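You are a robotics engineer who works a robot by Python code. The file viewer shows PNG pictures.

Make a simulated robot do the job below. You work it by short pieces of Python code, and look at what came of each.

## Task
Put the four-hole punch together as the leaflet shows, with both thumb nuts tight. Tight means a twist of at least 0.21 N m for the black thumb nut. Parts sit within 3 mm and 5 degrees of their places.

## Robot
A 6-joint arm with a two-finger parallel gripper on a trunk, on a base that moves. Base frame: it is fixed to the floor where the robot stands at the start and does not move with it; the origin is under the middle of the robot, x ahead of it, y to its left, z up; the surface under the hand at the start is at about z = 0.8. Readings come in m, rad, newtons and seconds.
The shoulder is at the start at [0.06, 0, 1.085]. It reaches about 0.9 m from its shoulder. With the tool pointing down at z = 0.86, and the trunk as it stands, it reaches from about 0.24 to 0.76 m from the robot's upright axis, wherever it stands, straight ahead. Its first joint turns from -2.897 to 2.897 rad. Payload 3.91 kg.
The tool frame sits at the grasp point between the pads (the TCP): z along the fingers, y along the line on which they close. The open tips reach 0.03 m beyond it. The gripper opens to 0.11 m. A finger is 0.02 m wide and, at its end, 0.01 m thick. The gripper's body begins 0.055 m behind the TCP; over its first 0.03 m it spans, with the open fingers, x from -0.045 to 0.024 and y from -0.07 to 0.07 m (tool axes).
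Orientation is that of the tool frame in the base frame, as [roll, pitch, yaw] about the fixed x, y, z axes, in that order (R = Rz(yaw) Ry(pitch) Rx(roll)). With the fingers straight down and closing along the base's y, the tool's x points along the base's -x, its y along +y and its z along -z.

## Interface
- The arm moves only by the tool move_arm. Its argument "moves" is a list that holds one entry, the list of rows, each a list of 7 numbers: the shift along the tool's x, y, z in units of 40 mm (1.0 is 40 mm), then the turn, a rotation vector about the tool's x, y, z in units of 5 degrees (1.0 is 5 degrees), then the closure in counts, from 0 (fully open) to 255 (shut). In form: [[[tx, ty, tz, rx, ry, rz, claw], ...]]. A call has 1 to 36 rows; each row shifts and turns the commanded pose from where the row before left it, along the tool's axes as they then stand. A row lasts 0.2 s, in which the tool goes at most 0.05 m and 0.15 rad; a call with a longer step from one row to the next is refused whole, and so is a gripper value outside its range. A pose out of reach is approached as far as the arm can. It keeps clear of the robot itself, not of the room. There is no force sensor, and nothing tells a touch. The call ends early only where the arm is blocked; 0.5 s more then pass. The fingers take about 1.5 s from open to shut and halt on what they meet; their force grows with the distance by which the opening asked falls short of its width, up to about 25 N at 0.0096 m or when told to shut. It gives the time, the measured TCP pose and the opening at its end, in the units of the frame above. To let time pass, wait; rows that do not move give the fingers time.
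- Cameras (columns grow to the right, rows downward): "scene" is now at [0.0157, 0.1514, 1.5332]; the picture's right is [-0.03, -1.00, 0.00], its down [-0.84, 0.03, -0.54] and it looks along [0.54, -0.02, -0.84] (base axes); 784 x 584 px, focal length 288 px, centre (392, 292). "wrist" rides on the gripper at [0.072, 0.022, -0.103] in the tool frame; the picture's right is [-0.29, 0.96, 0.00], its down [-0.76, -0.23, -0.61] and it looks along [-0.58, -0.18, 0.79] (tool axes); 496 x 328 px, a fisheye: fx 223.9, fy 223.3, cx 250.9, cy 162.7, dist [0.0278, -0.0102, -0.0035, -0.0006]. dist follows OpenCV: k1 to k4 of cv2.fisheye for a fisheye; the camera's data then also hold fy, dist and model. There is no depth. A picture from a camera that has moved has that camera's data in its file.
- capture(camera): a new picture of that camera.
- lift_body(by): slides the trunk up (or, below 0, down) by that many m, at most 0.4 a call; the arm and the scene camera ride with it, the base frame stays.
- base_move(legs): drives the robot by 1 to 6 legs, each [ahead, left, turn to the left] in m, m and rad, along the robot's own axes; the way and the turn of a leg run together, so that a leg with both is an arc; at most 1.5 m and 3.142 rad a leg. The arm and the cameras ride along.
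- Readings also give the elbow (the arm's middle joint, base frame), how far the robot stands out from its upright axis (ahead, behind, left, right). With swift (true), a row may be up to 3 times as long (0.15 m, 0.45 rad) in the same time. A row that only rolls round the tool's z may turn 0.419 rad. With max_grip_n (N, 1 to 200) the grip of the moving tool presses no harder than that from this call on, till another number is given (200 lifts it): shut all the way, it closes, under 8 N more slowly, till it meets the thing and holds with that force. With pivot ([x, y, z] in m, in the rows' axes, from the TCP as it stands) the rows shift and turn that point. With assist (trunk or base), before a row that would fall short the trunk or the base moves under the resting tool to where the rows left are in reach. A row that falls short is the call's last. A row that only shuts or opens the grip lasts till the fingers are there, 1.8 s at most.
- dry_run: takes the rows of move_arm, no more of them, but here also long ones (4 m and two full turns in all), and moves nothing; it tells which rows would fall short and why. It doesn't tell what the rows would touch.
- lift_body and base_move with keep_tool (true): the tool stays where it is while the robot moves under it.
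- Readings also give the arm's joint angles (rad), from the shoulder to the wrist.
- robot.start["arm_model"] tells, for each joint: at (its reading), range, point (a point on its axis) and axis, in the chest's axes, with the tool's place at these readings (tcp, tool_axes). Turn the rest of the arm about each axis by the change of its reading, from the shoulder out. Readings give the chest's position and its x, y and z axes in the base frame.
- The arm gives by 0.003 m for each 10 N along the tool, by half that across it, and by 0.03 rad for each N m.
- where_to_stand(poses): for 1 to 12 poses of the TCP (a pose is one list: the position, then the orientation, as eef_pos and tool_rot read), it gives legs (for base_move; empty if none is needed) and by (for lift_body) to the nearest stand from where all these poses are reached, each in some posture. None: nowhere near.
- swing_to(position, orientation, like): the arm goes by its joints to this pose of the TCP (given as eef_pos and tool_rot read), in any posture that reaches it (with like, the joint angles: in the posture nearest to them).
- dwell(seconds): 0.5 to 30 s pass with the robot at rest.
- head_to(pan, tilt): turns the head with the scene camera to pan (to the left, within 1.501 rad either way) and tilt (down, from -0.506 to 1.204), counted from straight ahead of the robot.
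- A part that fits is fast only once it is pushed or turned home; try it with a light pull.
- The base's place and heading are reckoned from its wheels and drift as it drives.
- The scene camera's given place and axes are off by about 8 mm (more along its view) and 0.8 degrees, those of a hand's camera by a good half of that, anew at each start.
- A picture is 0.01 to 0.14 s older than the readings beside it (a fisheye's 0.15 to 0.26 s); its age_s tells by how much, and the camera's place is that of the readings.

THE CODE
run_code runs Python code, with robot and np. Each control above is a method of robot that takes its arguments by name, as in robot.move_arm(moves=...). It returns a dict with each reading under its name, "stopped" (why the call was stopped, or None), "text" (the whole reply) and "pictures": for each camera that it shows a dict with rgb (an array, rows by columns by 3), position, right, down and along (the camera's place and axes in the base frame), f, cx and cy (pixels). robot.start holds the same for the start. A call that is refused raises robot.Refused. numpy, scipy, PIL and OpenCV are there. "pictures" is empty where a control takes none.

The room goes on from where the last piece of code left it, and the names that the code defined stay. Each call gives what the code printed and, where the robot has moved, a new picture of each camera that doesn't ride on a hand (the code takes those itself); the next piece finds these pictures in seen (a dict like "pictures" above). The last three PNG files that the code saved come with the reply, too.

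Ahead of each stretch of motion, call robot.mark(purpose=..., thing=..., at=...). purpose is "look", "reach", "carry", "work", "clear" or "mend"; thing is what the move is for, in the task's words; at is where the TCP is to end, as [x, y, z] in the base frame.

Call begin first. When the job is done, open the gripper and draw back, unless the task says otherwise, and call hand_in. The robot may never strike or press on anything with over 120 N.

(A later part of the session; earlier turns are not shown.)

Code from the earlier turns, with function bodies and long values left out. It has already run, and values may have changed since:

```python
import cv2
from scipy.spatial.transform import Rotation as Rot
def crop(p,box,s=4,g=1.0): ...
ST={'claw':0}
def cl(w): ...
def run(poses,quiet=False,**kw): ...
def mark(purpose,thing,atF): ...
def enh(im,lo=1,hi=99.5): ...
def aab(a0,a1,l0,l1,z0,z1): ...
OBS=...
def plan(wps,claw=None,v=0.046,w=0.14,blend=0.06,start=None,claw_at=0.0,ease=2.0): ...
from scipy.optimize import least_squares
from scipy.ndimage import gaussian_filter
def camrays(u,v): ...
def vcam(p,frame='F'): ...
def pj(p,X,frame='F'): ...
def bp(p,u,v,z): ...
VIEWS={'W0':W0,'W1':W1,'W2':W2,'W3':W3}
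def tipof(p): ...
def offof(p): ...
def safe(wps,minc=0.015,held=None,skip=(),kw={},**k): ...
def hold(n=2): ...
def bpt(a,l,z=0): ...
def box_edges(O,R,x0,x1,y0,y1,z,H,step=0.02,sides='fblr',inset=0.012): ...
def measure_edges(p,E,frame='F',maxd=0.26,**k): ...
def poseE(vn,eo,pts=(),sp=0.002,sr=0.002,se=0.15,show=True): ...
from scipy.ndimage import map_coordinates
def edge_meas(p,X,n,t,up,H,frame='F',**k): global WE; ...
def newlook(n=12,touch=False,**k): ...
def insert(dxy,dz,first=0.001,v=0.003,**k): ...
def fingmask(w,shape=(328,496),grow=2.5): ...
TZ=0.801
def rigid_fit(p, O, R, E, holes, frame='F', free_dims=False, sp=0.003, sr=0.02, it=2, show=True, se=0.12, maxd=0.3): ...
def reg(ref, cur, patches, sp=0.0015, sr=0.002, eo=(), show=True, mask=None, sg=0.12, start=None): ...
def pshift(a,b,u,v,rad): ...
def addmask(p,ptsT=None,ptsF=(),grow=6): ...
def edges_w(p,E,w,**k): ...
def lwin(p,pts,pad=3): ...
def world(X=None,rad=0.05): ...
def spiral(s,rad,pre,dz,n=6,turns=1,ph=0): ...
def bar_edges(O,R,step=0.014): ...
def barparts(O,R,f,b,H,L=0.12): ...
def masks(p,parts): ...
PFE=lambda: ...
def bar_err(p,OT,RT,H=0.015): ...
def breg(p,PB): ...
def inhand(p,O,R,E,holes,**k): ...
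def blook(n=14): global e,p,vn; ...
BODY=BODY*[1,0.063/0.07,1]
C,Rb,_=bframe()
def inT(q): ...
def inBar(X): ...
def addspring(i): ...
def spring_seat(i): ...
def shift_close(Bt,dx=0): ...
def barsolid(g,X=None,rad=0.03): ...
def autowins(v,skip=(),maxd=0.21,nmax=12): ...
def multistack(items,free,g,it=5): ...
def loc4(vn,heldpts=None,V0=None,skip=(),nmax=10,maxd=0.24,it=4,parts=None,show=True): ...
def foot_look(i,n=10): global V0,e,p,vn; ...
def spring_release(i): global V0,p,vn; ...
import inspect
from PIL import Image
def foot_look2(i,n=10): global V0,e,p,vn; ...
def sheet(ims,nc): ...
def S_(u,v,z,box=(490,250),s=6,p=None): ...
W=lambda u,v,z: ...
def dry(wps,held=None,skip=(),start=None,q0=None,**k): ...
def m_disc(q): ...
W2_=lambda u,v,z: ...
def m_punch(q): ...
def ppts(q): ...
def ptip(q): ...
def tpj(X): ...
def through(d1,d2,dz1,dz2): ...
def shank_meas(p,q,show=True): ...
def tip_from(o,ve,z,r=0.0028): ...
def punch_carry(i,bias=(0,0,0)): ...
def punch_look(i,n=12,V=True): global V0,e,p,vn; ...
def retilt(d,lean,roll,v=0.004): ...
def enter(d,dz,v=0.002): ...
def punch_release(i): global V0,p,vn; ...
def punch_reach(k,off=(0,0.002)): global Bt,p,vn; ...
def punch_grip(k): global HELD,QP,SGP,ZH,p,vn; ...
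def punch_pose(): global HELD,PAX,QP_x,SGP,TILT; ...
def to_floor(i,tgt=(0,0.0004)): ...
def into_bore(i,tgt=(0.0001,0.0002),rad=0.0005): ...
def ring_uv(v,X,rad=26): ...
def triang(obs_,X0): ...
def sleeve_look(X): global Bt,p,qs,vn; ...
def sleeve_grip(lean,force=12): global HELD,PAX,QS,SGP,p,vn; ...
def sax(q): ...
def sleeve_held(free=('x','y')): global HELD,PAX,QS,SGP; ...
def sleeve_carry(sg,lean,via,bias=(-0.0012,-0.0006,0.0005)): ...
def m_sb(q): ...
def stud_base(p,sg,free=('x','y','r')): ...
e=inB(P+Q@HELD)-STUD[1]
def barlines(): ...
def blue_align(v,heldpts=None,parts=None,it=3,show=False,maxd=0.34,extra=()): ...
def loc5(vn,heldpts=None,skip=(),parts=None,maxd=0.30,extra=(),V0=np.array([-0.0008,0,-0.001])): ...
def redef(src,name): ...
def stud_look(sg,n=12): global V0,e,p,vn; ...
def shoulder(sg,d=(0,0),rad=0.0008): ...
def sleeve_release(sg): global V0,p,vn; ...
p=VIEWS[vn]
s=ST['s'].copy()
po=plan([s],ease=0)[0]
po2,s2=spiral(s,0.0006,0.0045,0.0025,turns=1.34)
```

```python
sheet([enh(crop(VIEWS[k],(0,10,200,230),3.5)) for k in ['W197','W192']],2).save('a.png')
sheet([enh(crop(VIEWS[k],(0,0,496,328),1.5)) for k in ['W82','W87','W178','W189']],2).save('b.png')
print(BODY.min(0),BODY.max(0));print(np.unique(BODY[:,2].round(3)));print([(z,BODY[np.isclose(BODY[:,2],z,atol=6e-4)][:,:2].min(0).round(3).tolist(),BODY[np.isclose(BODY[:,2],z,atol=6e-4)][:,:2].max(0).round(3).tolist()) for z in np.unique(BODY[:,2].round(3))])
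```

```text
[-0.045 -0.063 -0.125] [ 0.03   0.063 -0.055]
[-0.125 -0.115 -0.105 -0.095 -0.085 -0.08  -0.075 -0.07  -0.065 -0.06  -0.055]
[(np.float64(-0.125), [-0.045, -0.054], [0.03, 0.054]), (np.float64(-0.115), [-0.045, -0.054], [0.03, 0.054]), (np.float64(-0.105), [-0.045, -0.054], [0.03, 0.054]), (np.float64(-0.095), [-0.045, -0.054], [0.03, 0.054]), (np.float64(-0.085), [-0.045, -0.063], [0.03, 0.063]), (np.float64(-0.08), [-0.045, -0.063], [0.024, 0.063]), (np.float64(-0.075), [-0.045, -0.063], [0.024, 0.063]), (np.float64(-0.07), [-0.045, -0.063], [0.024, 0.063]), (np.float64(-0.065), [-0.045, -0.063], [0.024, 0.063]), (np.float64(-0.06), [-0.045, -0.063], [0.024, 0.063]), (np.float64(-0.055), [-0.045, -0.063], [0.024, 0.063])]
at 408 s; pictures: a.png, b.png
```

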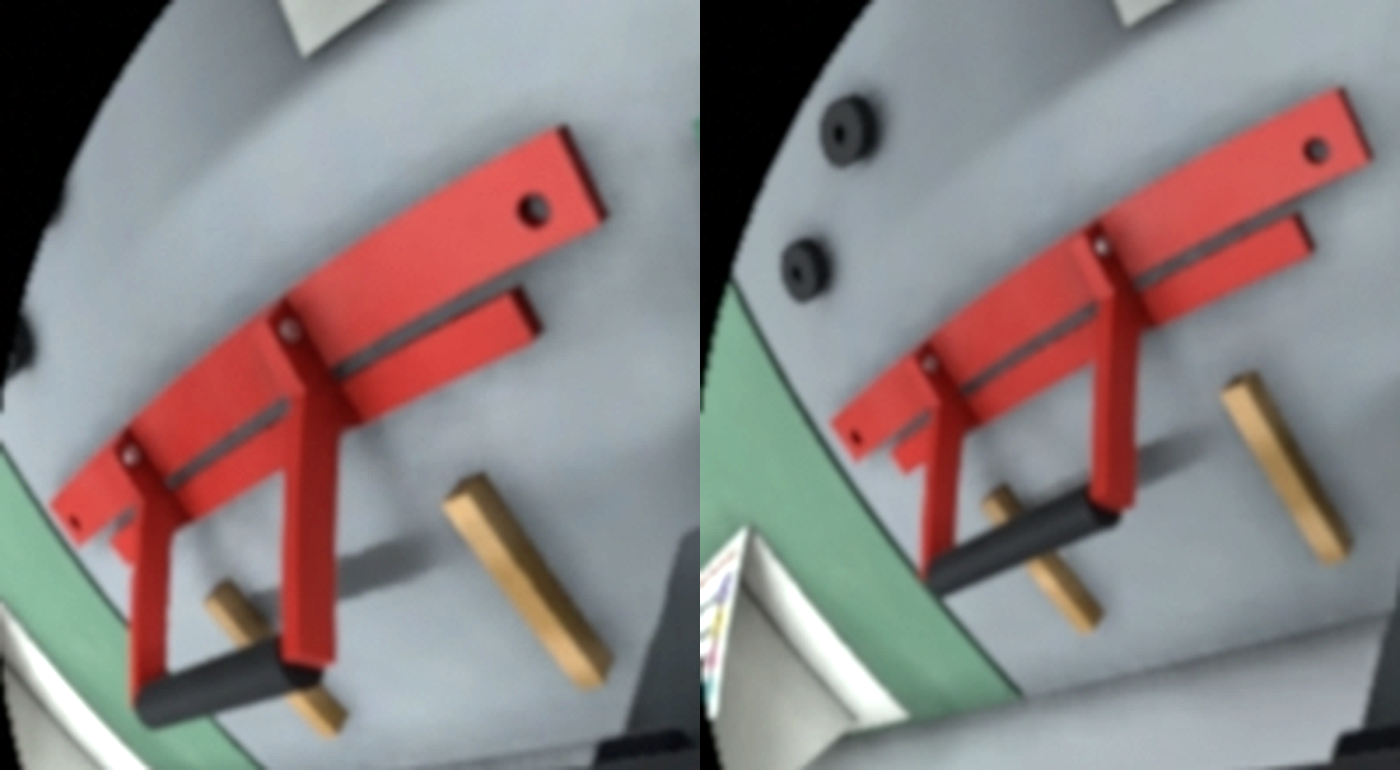

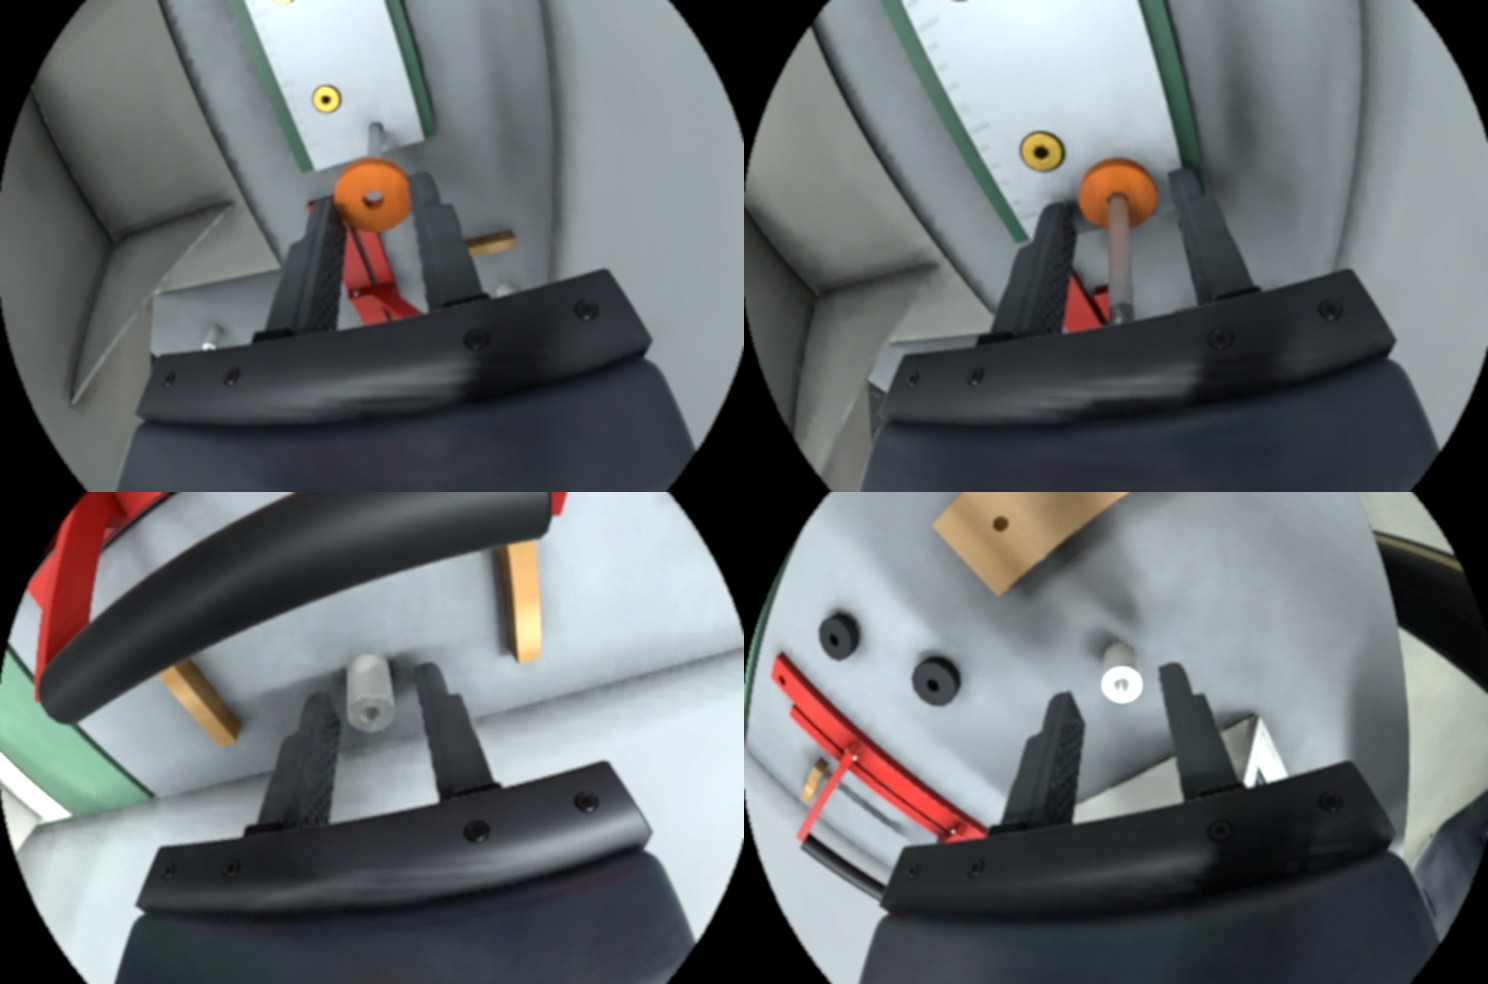

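```python
def U(x,y,x0=0,y0=10,s=3.5): return np.array([x0+(x+0.5)/s-0.5,y0+(y+0.5)/s-0.5])
v=VIEWS['W197'];w=VIEWS['W192']
print('bottoms',[bp(v,*U(*u),TZ).round(4).tolist() for u in [(567,126),(608,214),(523,287),(543,327)]])
for z in (0.807,0.809,0.811):
    print(z,[bp(v,*U(*u),z)[:2].round(4).tolist() for u in [(558,128),(598,216),(533,210),(512,291),(533,336),(50,503),(80,545),(73,523),(112,543),(131,565)]])
    print(z,[bp(w,*U(*u),z)[:2].round(4).tolist() for u in [(637,89),(665,160),(616,150),(592,216),(607,253),(132,424),(156,462),(155,438),(192,452),(206,473)]])
sheet([enh(crop(v,(120,30,190,120),10)),enh(crop(v,(55,80,125,170),10))],2).save('a.png')
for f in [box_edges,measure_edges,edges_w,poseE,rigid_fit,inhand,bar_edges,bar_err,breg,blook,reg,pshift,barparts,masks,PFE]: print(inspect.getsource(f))
```

```text
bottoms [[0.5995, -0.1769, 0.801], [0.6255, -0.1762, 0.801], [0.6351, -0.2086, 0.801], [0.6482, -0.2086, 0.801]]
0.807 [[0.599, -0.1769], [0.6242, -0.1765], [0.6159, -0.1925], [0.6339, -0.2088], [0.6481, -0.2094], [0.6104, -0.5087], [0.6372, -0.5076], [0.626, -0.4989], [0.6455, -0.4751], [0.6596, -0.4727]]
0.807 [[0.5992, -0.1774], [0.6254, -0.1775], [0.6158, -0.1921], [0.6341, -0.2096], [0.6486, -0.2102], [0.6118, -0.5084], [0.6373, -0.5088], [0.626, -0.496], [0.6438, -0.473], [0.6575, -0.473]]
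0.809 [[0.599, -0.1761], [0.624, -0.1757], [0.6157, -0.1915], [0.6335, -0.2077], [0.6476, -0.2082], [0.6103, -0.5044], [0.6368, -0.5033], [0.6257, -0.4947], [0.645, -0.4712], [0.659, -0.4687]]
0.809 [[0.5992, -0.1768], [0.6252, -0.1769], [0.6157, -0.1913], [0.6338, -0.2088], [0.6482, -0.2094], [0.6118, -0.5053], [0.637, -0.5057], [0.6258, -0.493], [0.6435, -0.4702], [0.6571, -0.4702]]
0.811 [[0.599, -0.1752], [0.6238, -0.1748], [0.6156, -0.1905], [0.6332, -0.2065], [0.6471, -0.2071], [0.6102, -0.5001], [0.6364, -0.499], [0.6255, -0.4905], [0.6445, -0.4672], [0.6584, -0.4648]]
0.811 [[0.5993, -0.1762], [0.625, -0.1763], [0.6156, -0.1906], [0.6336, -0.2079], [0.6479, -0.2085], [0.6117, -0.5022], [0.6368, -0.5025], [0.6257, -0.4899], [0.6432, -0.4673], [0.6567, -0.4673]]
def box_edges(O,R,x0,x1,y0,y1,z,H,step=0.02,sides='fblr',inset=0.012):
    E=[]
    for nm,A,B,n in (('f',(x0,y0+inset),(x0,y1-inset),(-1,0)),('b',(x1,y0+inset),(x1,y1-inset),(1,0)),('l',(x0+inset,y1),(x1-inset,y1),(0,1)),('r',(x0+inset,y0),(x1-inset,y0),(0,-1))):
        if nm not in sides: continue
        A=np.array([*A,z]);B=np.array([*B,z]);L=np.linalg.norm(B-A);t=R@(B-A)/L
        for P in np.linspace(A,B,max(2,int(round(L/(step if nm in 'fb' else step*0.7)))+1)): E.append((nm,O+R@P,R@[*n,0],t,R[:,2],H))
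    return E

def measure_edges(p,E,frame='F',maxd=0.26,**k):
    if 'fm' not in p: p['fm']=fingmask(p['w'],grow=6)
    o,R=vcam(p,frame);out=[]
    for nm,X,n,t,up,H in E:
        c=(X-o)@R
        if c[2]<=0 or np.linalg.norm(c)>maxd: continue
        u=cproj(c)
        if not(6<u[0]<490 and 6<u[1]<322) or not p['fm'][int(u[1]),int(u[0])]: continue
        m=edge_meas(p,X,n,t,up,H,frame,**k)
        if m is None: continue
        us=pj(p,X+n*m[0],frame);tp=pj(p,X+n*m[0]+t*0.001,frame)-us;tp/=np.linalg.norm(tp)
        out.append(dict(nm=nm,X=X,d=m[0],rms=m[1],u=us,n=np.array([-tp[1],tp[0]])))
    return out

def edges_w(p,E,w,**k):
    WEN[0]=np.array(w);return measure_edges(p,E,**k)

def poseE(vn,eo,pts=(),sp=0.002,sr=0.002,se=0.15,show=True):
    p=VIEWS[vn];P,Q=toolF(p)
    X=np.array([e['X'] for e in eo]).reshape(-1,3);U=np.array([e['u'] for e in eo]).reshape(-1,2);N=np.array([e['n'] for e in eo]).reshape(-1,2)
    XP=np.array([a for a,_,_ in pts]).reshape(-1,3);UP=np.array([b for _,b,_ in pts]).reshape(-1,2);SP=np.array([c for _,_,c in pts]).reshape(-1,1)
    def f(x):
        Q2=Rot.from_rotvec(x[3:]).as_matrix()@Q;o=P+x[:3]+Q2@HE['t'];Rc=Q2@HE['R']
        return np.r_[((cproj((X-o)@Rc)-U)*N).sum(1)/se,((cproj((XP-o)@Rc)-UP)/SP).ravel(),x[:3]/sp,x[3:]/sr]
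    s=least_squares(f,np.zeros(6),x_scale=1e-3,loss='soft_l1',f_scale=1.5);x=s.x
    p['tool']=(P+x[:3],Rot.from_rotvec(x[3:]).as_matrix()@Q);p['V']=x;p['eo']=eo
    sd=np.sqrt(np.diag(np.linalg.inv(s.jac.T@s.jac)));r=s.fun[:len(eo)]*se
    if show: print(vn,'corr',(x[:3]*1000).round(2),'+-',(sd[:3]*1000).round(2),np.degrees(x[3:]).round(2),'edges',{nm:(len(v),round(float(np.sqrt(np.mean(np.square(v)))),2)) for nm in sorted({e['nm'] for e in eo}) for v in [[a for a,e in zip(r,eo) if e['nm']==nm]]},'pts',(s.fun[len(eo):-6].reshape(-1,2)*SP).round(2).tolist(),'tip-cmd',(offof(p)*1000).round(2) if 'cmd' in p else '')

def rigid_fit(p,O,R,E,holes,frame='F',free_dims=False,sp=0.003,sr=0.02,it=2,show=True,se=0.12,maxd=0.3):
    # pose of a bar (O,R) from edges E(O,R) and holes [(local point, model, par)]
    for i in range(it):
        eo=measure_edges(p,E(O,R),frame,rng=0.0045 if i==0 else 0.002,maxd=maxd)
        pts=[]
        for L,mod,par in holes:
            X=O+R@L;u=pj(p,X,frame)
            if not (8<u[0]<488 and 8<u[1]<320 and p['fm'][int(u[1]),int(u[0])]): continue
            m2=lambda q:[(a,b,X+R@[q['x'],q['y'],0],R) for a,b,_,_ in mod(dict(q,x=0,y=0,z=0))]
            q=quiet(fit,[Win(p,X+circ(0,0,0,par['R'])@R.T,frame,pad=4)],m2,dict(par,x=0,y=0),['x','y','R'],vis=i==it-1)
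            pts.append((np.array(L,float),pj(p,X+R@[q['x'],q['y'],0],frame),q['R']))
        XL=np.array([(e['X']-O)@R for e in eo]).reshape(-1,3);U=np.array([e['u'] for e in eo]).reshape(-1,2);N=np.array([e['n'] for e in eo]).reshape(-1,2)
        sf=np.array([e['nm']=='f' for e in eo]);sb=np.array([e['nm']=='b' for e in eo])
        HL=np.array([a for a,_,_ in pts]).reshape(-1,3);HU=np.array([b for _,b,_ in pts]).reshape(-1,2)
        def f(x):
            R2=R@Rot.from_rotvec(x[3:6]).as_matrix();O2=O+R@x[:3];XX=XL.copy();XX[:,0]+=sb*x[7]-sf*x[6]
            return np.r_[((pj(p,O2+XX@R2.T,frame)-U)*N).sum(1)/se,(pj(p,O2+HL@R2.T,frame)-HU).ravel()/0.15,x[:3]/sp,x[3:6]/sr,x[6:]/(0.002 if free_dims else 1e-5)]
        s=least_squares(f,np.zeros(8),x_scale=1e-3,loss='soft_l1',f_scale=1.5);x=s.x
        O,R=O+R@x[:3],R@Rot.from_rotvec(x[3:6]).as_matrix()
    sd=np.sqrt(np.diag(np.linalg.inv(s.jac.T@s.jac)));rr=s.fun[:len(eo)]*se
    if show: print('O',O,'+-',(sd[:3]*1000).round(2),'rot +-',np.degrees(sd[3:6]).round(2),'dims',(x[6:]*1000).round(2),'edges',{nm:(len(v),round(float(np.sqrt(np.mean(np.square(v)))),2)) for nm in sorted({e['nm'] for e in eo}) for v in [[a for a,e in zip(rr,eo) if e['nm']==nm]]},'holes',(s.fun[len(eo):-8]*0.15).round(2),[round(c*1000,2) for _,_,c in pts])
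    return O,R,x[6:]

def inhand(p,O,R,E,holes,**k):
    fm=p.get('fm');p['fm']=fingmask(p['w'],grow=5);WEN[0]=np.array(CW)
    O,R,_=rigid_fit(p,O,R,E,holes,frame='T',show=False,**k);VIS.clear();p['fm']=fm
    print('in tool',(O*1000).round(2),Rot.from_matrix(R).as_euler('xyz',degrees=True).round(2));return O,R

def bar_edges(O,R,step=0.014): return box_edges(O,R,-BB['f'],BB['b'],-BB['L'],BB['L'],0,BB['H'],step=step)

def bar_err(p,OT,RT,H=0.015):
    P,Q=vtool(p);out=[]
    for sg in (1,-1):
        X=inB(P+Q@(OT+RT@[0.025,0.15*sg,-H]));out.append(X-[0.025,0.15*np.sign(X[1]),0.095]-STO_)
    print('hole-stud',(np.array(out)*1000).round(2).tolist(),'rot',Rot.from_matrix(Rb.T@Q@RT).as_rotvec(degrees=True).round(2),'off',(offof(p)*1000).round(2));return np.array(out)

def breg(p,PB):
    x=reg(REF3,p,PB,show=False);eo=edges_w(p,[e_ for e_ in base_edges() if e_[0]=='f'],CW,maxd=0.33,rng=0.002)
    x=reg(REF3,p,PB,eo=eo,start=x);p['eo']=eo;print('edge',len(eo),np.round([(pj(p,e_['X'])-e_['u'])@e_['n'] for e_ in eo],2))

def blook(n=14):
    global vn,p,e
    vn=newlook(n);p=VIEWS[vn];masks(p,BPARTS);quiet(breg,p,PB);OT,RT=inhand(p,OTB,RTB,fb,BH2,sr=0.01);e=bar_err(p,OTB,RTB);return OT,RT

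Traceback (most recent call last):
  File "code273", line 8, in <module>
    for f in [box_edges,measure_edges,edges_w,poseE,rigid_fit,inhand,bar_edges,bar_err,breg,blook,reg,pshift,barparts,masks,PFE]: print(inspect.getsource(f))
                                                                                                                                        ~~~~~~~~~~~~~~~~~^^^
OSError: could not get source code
at 408 s; pictures: a.png
```

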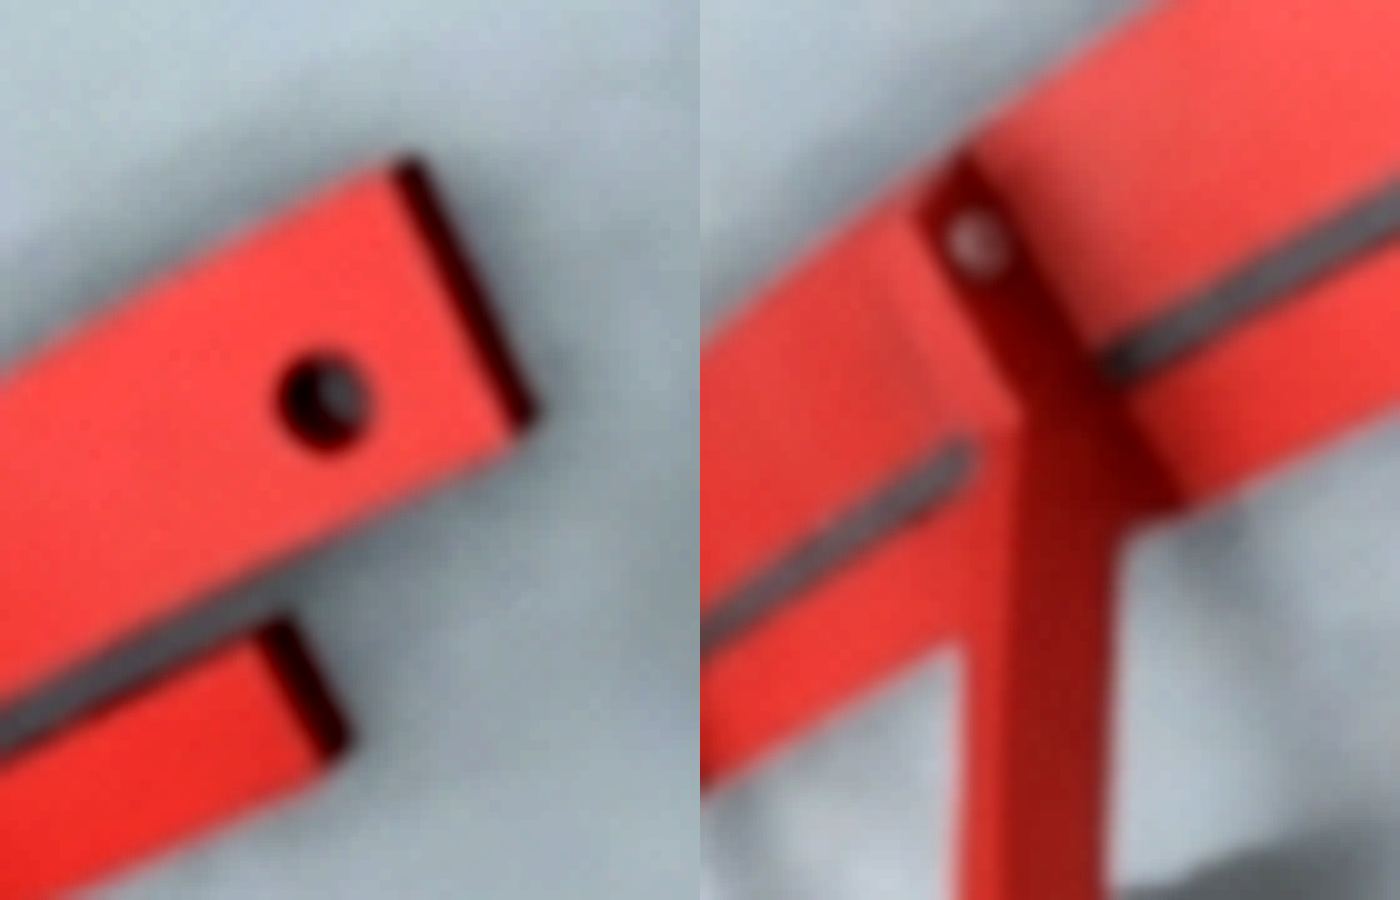

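```python
def cyl_sil(v,A,B,R,ts):
    o,_=vcam(v);ax=(B-A)/np.linalg.norm(B-A);out=[]
    for t in ts:
        C=A+(B-A)*t;d=o-C;d-=ax*(d@ax);D=np.linalg.norm(d);d/=D;n=np.cross(ax,d)
        for sg in(1,-1): out.append(C+R*(d*R/D+sg*n*np.sqrt(1-(R/D)**2)))
    return np.array(out)
def hmodel(x):
    c=np.array([x[0],-0.34,x[1]]);ax=np.array([-np.sin(x[2]),np.cos(x[2]),0]);return c-ax*0.055,c+ax*0.055,x[3]
x=np.array([0.687,0.881,0.03,0.0073]);ts=np.linspace(0.12,0.85,9)
for it in range(3):
    obs_=[]
    for k in ['W177','W178','W179','W197','W192','W139','W189']:
        v=VIEWS[k];A,B,R=hmodel(x);u=pj(v,cyl_sil(v,A,B,R,ts));g=v['rgb'].astype(float)[...,1];fm=fingmask(v['w'],grow=6)
        for i in range(len(u)):
            n=u[i]-u[i^1];wd=np.linalg.norm(n);n/=wd;t=u[i]-u[i+2 if i<len(u)-2 else i-2];t/=np.linalg.norm(t);n=n-t*(n@t);n/=np.linalg.norm(n)
            rg=min(wd*0.4,12 if it==0 else 4);ss=np.arange(-rg,rg,0.2);S=u[i]+ss[:,None]*n
            if S[:,1].min()<2 or S[:,0].min()<12 or not fm[int(u[i,1]),int(u[i,0])]: continue
            pr=map_coordinates(g,[S[:,1],S[:,0]],order=1);w_=np.clip(np.gradient(pr),0,None)**3
            if pr[-1]<1.6*pr[0]: continue
            obs_.append((k,i,u[i]+n*(w_@ss)/w_.sum(),n))
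    def f(x):
        A,B,R=hmodel(x);UU={k:pj(VIEWS[k],cyl_sil(VIEWS[k],A,B,R,ts)) for k in {o[0] for o in obs_}};return np.array([(UU[k][i]-m)@n for k,i,m,n in obs_])
    r=least_squares(f,x,x_scale=1e-3,loss='soft_l1');x=r.x
print(x,np.degrees(x[2]),{k:(len(a),round(float(np.mean(np.abs(a))),2)) for k in {o[0] for o in obs_} for a in [[r.fun[i] for i,o in enumerate(obs_) if o[0]==k]]})
# palm: near bottom edge of the rail housing
o,Rc=vcam(p,'T')
for uv in [(213/2,476/2),(808/2,360/2),(183/2,550/2),(868/2,452/2)]:
    d=Rc@camrays(np.array(uv[0]),np.array(uv[1]));print(uv,'x=.024:',(o+d*(0.024-o[0])/d[0]).round(4),' z=-.055:',(o+d*(-0.055-o[2])/d[2]).round(4))
```

```text
[0.6867 0.88   0.033  0.0089] 1.8883554481417473 {'W197': (15, 0.55), 'W192': (15, 0.89), 'W177': (14, 0.32), 'W189': (4, 0.4), 'W139': (16, 0.43), 'W178': (13, 0.59), 'W179': (13, 0.45)}
(106.5, 238.0) x=.024: [ 0.024  -0.0499 -0.0603]  z=-.055: [ 0.0175 -0.0598 -0.055 ]
(404.0, 180.0) x=.024: [ 0.024   0.0527 -0.0597]  z=-.055: [ 0.0183  0.0564 -0.055 ]
(91.5, 275.0) x=.024: [ 0.024  -0.0498 -0.0768]  z=-.055: [-0.0225 -0.1201 -0.055 ]
(434.0, 226.0) x=.024: [ 0.024   0.0531 -0.0766]  z=-.055: [-0.0216  0.083  -0.055 ]
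at 408 s; pictures: none, as the robot has not moved
```

```python
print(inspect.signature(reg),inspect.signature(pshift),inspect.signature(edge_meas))
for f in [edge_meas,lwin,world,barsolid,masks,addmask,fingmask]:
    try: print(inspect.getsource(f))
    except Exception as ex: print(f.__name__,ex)
def orth(v,O,R,xr,yr,res=0.00025,frame='F'):
    xs=np.arange(*xr,res);ys=np.arange(*yr,res);G=O+xs[:,None,None]*R[:,0]+ys[None,:,None]*R[:,1];u=pj(v,G,frame);im=v.get('rgbf',v['rgb'].astype(float))
    return np.stack([map_coordinates(im[...,c],[u[...,1],u[...,0]],order=3,mode='constant') for c in range(3)],-1),xs,ys
rows=[]
for k in ['W143','W197','W155','W165','W175']:
    im,xs,ys=orth(VIEWS[k],bpt(0,0,0.0073),Rb,(-0.042,-0.008),(-0.17,0.17));g=im.mean(2);g=g/(gaussian_filter(g,(0.1,16))+1)
    rows.append(np.clip((g-0.9)/0.15*255,0,255).astype(np.uint8))
Image.fromarray(np.vstack(rows)).save('a.png')
```

```text
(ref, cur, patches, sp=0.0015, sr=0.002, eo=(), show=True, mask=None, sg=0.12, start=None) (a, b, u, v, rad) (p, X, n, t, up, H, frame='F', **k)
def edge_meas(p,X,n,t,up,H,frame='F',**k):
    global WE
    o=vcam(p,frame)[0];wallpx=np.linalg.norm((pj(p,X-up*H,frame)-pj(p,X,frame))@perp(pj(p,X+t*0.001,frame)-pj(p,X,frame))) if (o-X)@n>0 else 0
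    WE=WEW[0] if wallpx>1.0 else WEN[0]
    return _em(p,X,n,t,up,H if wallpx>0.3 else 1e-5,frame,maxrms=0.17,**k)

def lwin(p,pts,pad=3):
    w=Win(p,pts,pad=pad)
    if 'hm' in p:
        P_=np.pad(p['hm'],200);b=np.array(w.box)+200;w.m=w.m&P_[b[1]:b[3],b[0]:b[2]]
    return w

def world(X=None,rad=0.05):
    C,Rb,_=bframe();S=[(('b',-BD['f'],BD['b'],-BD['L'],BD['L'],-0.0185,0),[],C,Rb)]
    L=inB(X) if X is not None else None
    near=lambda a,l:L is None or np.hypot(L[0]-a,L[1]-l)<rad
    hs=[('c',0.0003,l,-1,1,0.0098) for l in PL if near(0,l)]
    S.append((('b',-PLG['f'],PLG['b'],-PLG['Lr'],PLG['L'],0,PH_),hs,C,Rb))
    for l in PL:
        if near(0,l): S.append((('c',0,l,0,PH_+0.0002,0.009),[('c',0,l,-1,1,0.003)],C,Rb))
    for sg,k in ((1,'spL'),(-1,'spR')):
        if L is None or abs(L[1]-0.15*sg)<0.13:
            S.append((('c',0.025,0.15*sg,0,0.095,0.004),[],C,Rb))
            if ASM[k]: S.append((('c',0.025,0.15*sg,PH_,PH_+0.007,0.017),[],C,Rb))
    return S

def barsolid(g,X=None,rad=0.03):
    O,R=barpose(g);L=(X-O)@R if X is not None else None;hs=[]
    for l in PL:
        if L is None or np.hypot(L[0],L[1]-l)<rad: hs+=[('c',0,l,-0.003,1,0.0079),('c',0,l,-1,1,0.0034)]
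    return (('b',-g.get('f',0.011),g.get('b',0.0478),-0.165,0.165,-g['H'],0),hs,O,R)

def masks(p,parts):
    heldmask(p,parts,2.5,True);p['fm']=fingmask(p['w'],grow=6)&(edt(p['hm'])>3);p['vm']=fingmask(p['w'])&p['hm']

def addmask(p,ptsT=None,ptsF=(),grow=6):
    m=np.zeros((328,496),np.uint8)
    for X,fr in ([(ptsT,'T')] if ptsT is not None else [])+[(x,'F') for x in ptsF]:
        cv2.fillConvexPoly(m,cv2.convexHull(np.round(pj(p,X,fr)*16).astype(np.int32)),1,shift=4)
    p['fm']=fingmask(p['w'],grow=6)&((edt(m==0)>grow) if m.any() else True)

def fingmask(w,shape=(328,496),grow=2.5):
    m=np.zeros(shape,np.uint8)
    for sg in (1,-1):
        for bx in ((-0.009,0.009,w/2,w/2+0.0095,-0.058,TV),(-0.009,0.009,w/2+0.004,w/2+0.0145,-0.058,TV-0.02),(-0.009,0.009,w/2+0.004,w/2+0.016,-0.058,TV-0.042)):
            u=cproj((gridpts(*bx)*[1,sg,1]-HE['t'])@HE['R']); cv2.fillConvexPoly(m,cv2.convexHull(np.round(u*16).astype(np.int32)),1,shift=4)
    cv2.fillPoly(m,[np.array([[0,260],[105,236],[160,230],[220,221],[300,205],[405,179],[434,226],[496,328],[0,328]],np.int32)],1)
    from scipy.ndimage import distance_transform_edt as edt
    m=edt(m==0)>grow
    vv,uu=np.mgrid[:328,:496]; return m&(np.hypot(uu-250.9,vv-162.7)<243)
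at 408 s; pictures: a.png
```

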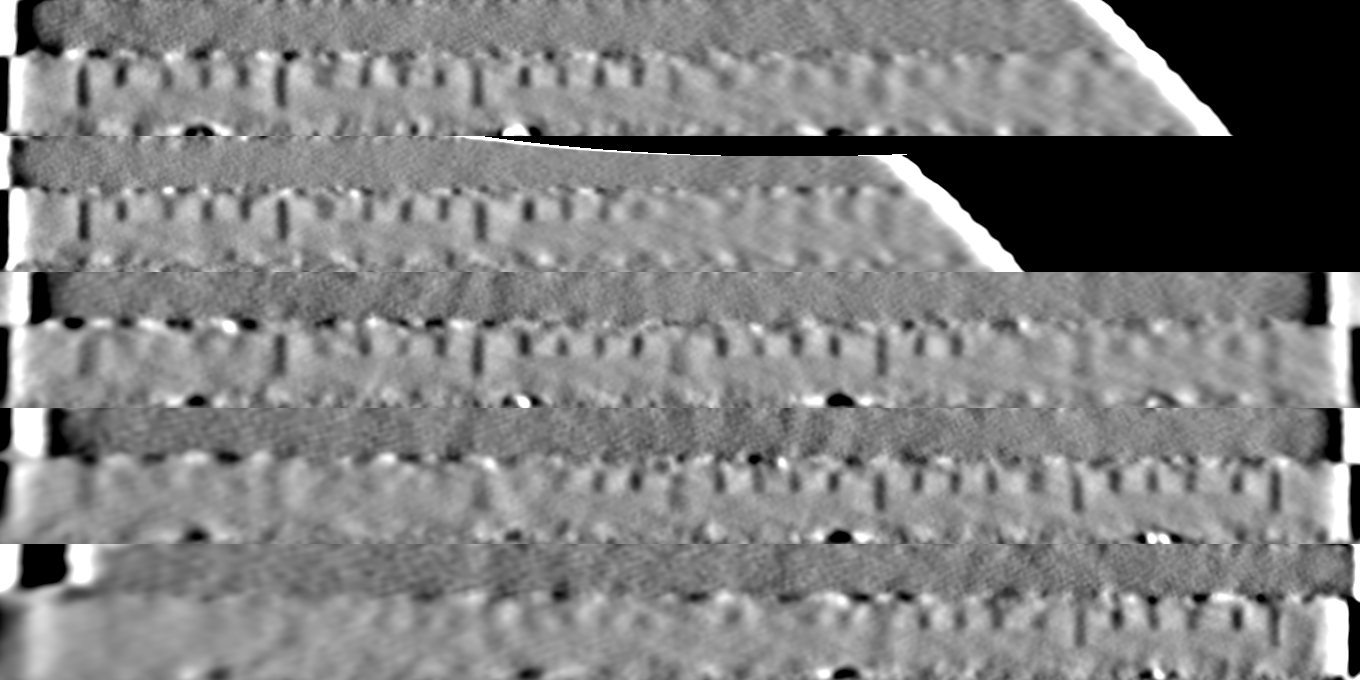

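```python
yb=np.radians(2.1);RBR=Rot.from_euler('z',yb).as_matrix();OBR=np.array([0.6157,-0.1915,0.809])-RBR@[0,0.15,0]
rows=[]
for k in ['W143','W197','W192','W139','W189']:
    im,xs,ys=orth(VIEWS[k],OBR,RBR,(-0.022,0.036),(-0.17,0.17));im=np.clip((im/np.percentile(im,99))**0.8*255,0,255) if False else np.clip(np.clip(im,0,None)/np.percentile(im,99)*255,0,255)
    im=np.ascontiguousarray(im.astype(np.uint8))
    for y in (-0.15,0.15): cv2.circle(im,(int((y+0.17)*4000),88),17,(0,255,255),1)
    for y in (-0.165,-0.132,-0.064,-0.056,0,0.056,0.064,0.132,0.165): im[::6,int((y+0.17)*4000)]=(0,255,255)
    for x in (-0.0167,0.0093,0.018,0.032): im[int((x+0.022)*4000),::8]=(0,255,255)
    rows.append(im)
Image.fromarray(np.vstack(rows)).save('a.png');print(OBR)
```

```text
[ 0.6212 -0.3414  0.809 ]
at 408 s; pictures: a.png
```

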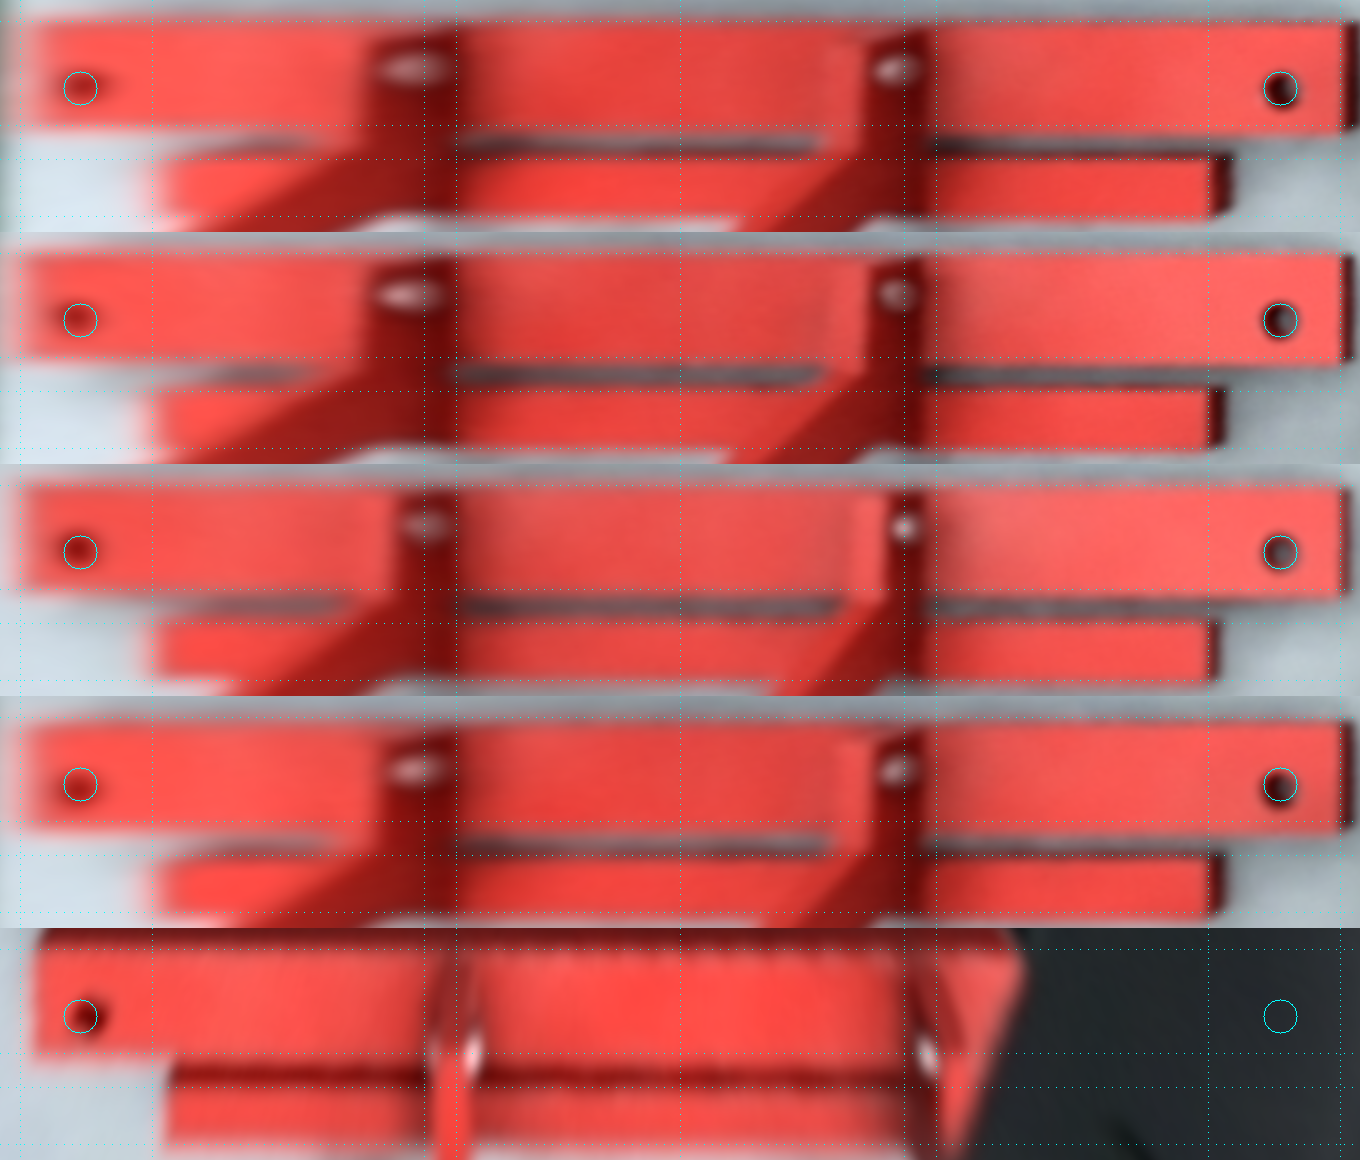

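```python
def brpt(x,y,z=0): return OBR+RBR@np.array([x,y,z])
OBS['handle']=aab(0.678,0.696,-0.405,-0.277,0.871,0.889)
s0=ST['s'].copy();G=brpt(0.0073,0);mark('reach','red bridge',(G[0],G[1],0.833))
X=brpt(0.0073,0.100)
wps=[(s0[0],s0[1],0.942,0,0,0),(X[0],X[1],0.90,-87.9,0,0)]
r=safe(wps,minc=0.002,blend=[0.018],claw=cl(0.066),claw_at=0.45);run(hold(1),quiet=True)
vn=newlook(16);p=VIEWS[vn];print(vn,tipof(p),offof(p));BV1=vn
enh(crop(p,(0,0,496,328),2.4)).save('a.png')
def brshow(v,O,R,frame='F',yr=(-0.17,0.17),res=0.00025):
    im,xs,ys=orth(v,O,R,(-0.024,0.038),yr,res,frame);im=np.ascontiguousarray(np.clip(np.clip(im,0,None)/np.percentile(im,99.5)*255,0,255).astype(np.uint8))
    for y in (-0.15,0.15): cv2.circle(im,(int((y-yr[0])/res),int(0.024/res)),int(0.0043/res),(0,255,255),1)
    for y in (-0.165,-0.132,-0.061,-0.054,0,0.054,0.061,0.132,0.165):
        if yr[0]<y<yr[1]: im[::6,int(round((y-yr[0])/res))]=(0,255,255)
    for x in (-0.017,0.011,0.0165,0.0315): im[int(round((x+0.024)/res)),::8]=(0,255,255)
    return Image.fromarray(im)
brshow(p,OBR,RBR,yr=(0.0,0.175),res=0.000125).save('b.png')
```

```text
rows 14 ik 0.0000 lim 1.10 fing/slv-1 5@0, fing/studR 9@0, fing/spr3 11@0, fing/handle 31@13
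t 411.3 meas [ 0.6248 -0.2435  0.931 ] err mm [ 0.  -2.3  1. ] rot err [ 0.33  0.28 -0.02] open 0.0662 q [0.398, 0.902, 0.0, 1.447, 0.007, 0.799, 1.131]
W198 [ 0.6243 -0.2437  0.9013] [-0.0005 -0.0025  0.0013]
at 412 s; pictures: scene, a.png, b.png
```

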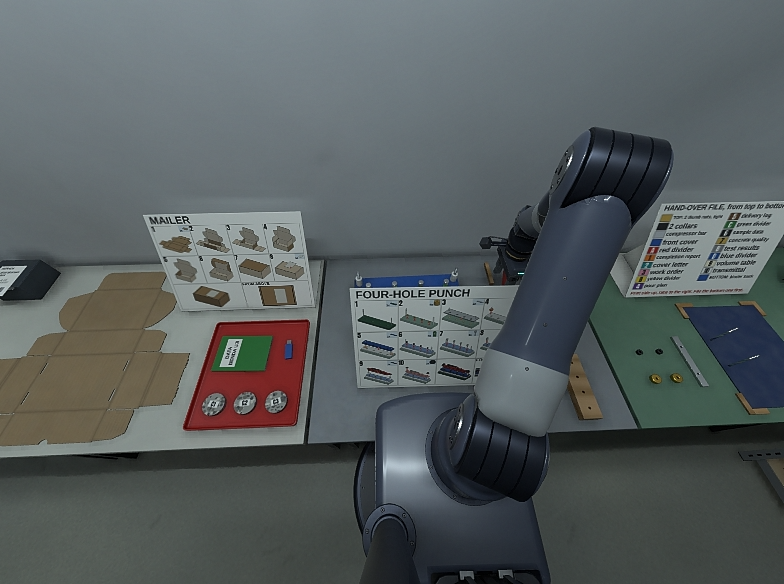

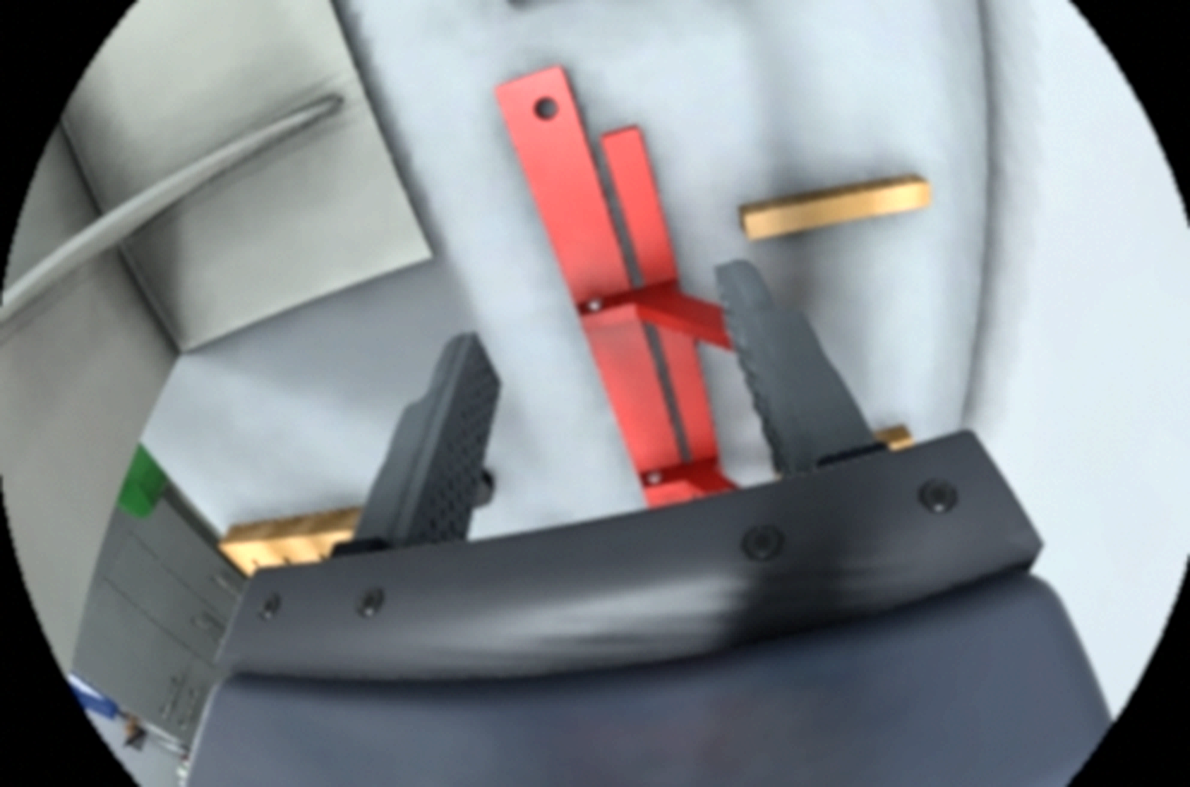

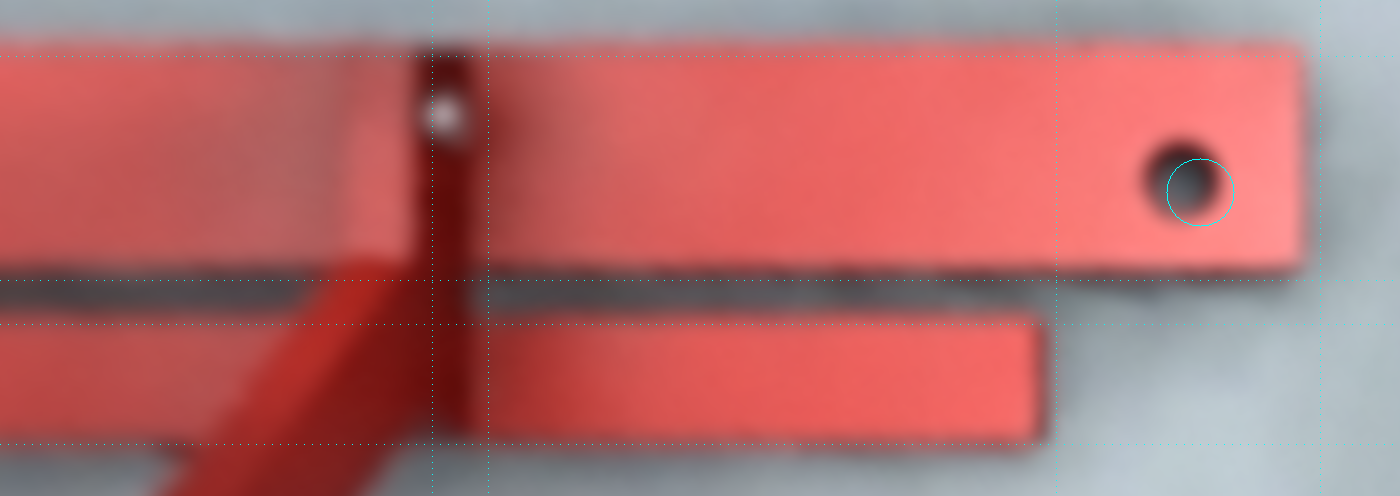

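```python
OBR=OBR+RBR@[-0.0015,-0.002,0];G=brpt(0.00785,0)
wps=[(G[0]-0.002,G[1]+0.004,0.90,-87.9,0,0),(G[0],G[1],0.826,-87.9,0,0)]
OBS['armL']=aab(0.60,0.66,-0.292,-0.280,TZ,0.85);OBS['armR']=aab(0.60,0.665,-0.405,-0.394,TZ,0.85)
r=safe(wps,minc=0.005,blend=[0.025],v=0.035);run(hold(1),quiet=True)
vn=newlook(16);p=VIEWS[vn];print(vn,tipof(p),offof(p));BV2=vn
enh(crop(p,(0,0,496,328),2.4)).save('a.png');brshow(p,OBR,RBR,yr=(-0.085,0.085),res=0.000125).save('b.png')
```

```text
rows 7 ik 0.0000 lim 0.91 fing/handle 1@6, body/handle 22@6, fing/armR 37@6, fing/armL 37@6
Traceback (most recent call last):
  File "code278", line 4, in <module>
    r=safe(wps,minc=0.005,blend=[0.025],v=0.035);run(hold(1),quiet=True)
  File "code27", line 16, in safe
    if ws[0][1][0]<minc or emax>0.001 or lim<0.03: raise RuntimeError('path not clear; nothing moved')
                                                   ^^^^^^^^^^^^^^^^^^^^^^^^^^^^^^^^^^^^^^^^^^^^^^^^^^^
RuntimeError: path not clear; nothing moved
at 412 s; pictures: none, as the robot has not moved
```

```python
wps=[(G[0]-0.003,G[1]+0.004,0.90,-87.9,0,0),(G[0]-0.0015,G[1],0.826,-87.9,0,0)]
r=safe(wps,minc=0.005,blend=[0.025],v=0.03,claw=cl(0.057));run(hold(1),quiet=True)
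vn=newlook(16);p=VIEWS[vn];print(vn,tipof(p),offof(p));BV2=vn
enh(crop(p,(0,0,496,328),2.4)).save('a.png');brshow(p,OBR,RBR,yr=(-0.085,0.085),res=0.000125).save('b.png')
```

```text
rows 7 ik 0.0000 lim 0.91 fing/handle 7@6, body/handle 22@6, fing/armR 37@6, fing/armL 37@6
t 413.8 meas [ 0.6236 -0.3427  0.8575] err mm [-2.5  0.4  1.5] rot err [0.33 0.28 0.09] open 0.0568 q [0.574, 1.14, 0.0, 1.229, 0.002, 0.78, 0.955]
W199 [ 0.6232 -0.3433  0.8272] [-0.0029 -0.0002  0.0012]
at 414 s; pictures: scene, a.png, b.png
```

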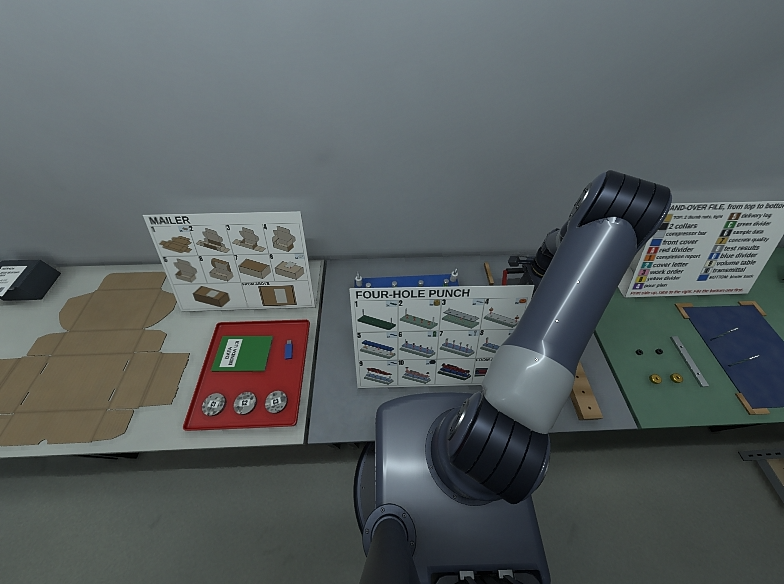

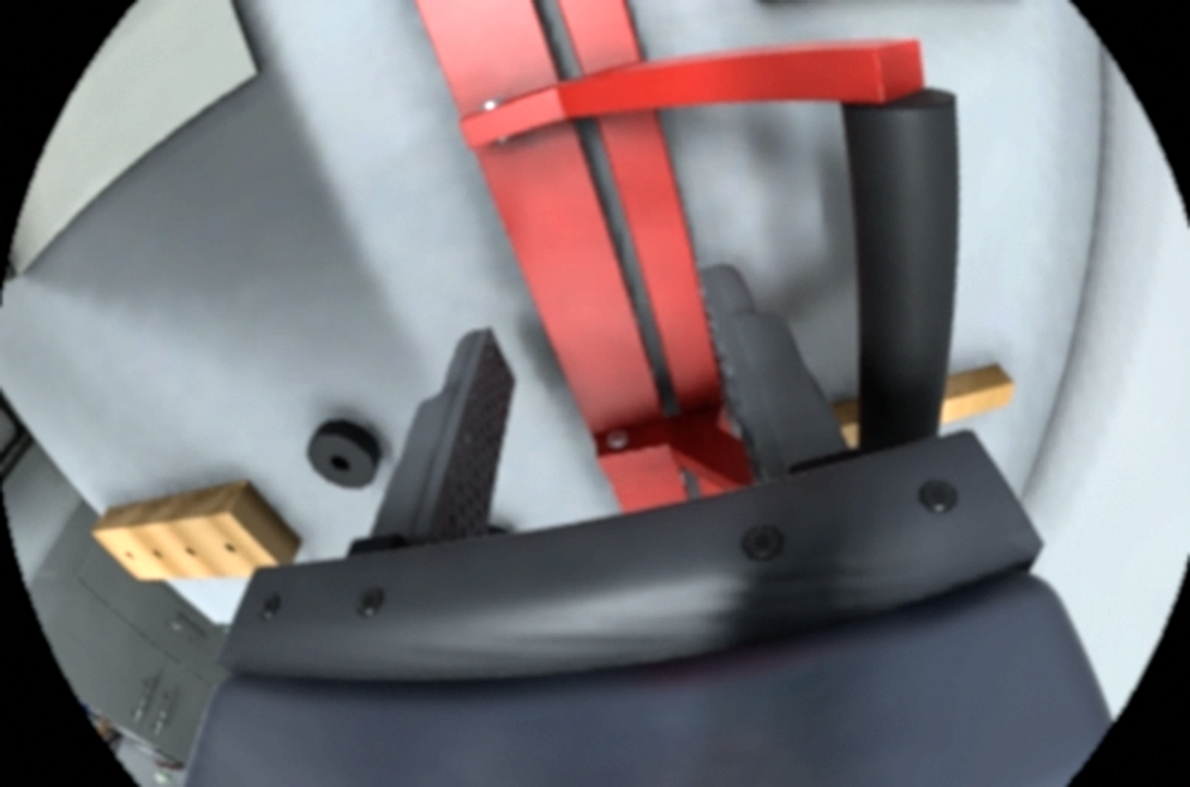

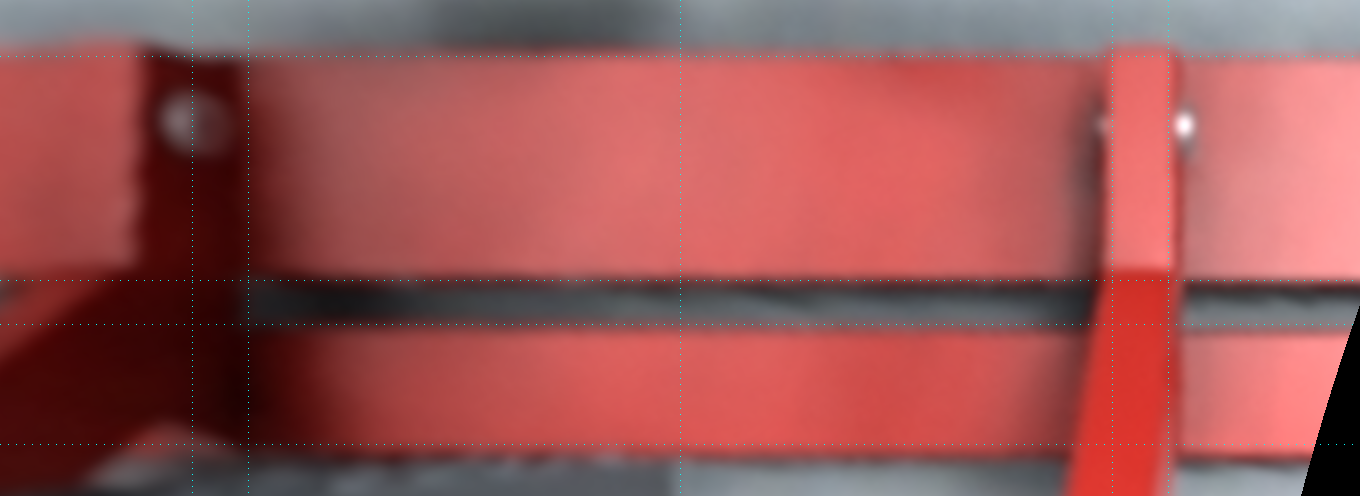

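```python
s=ST['s'].copy();s[0]=G[0]+0.0012;s[1]=G[1]+0.0006;s[3]=-88.3;s[2]=0.818;s2=s.copy();s2[2]=0.804
po=plan([s],v=0.006,ease=0)[0];po+=plan([s2],start=s,v=0.005,ease=0)[0];r=run(po+po[-1:]);ST['s']=s2
vn=newlook(16);p=VIEWS[vn];print(vn,tipof(p),offof(p));BV3=vn
enh(crop(p,(0,0,496,328),2.4)).save('a.png');brshow(p,OBR,RBR,yr=(-0.085,0.085),res=0.000125).save('b.png')
```

```text
t 415.4 meas [ 0.6277 -0.3437  0.8344] err mm [-1.1 -1.1  0.4] rot err [ 0.23 -0.08  0.03] open 0.0568 q [0.571, 1.196, 0.0, 1.201, 0.009, 0.747, 0.962]
W200 [ 0.6275 -0.3448  0.8031] [-0.0013 -0.0023 -0.0009]
at 415 s; pictures: scene, a.png, b.png
```

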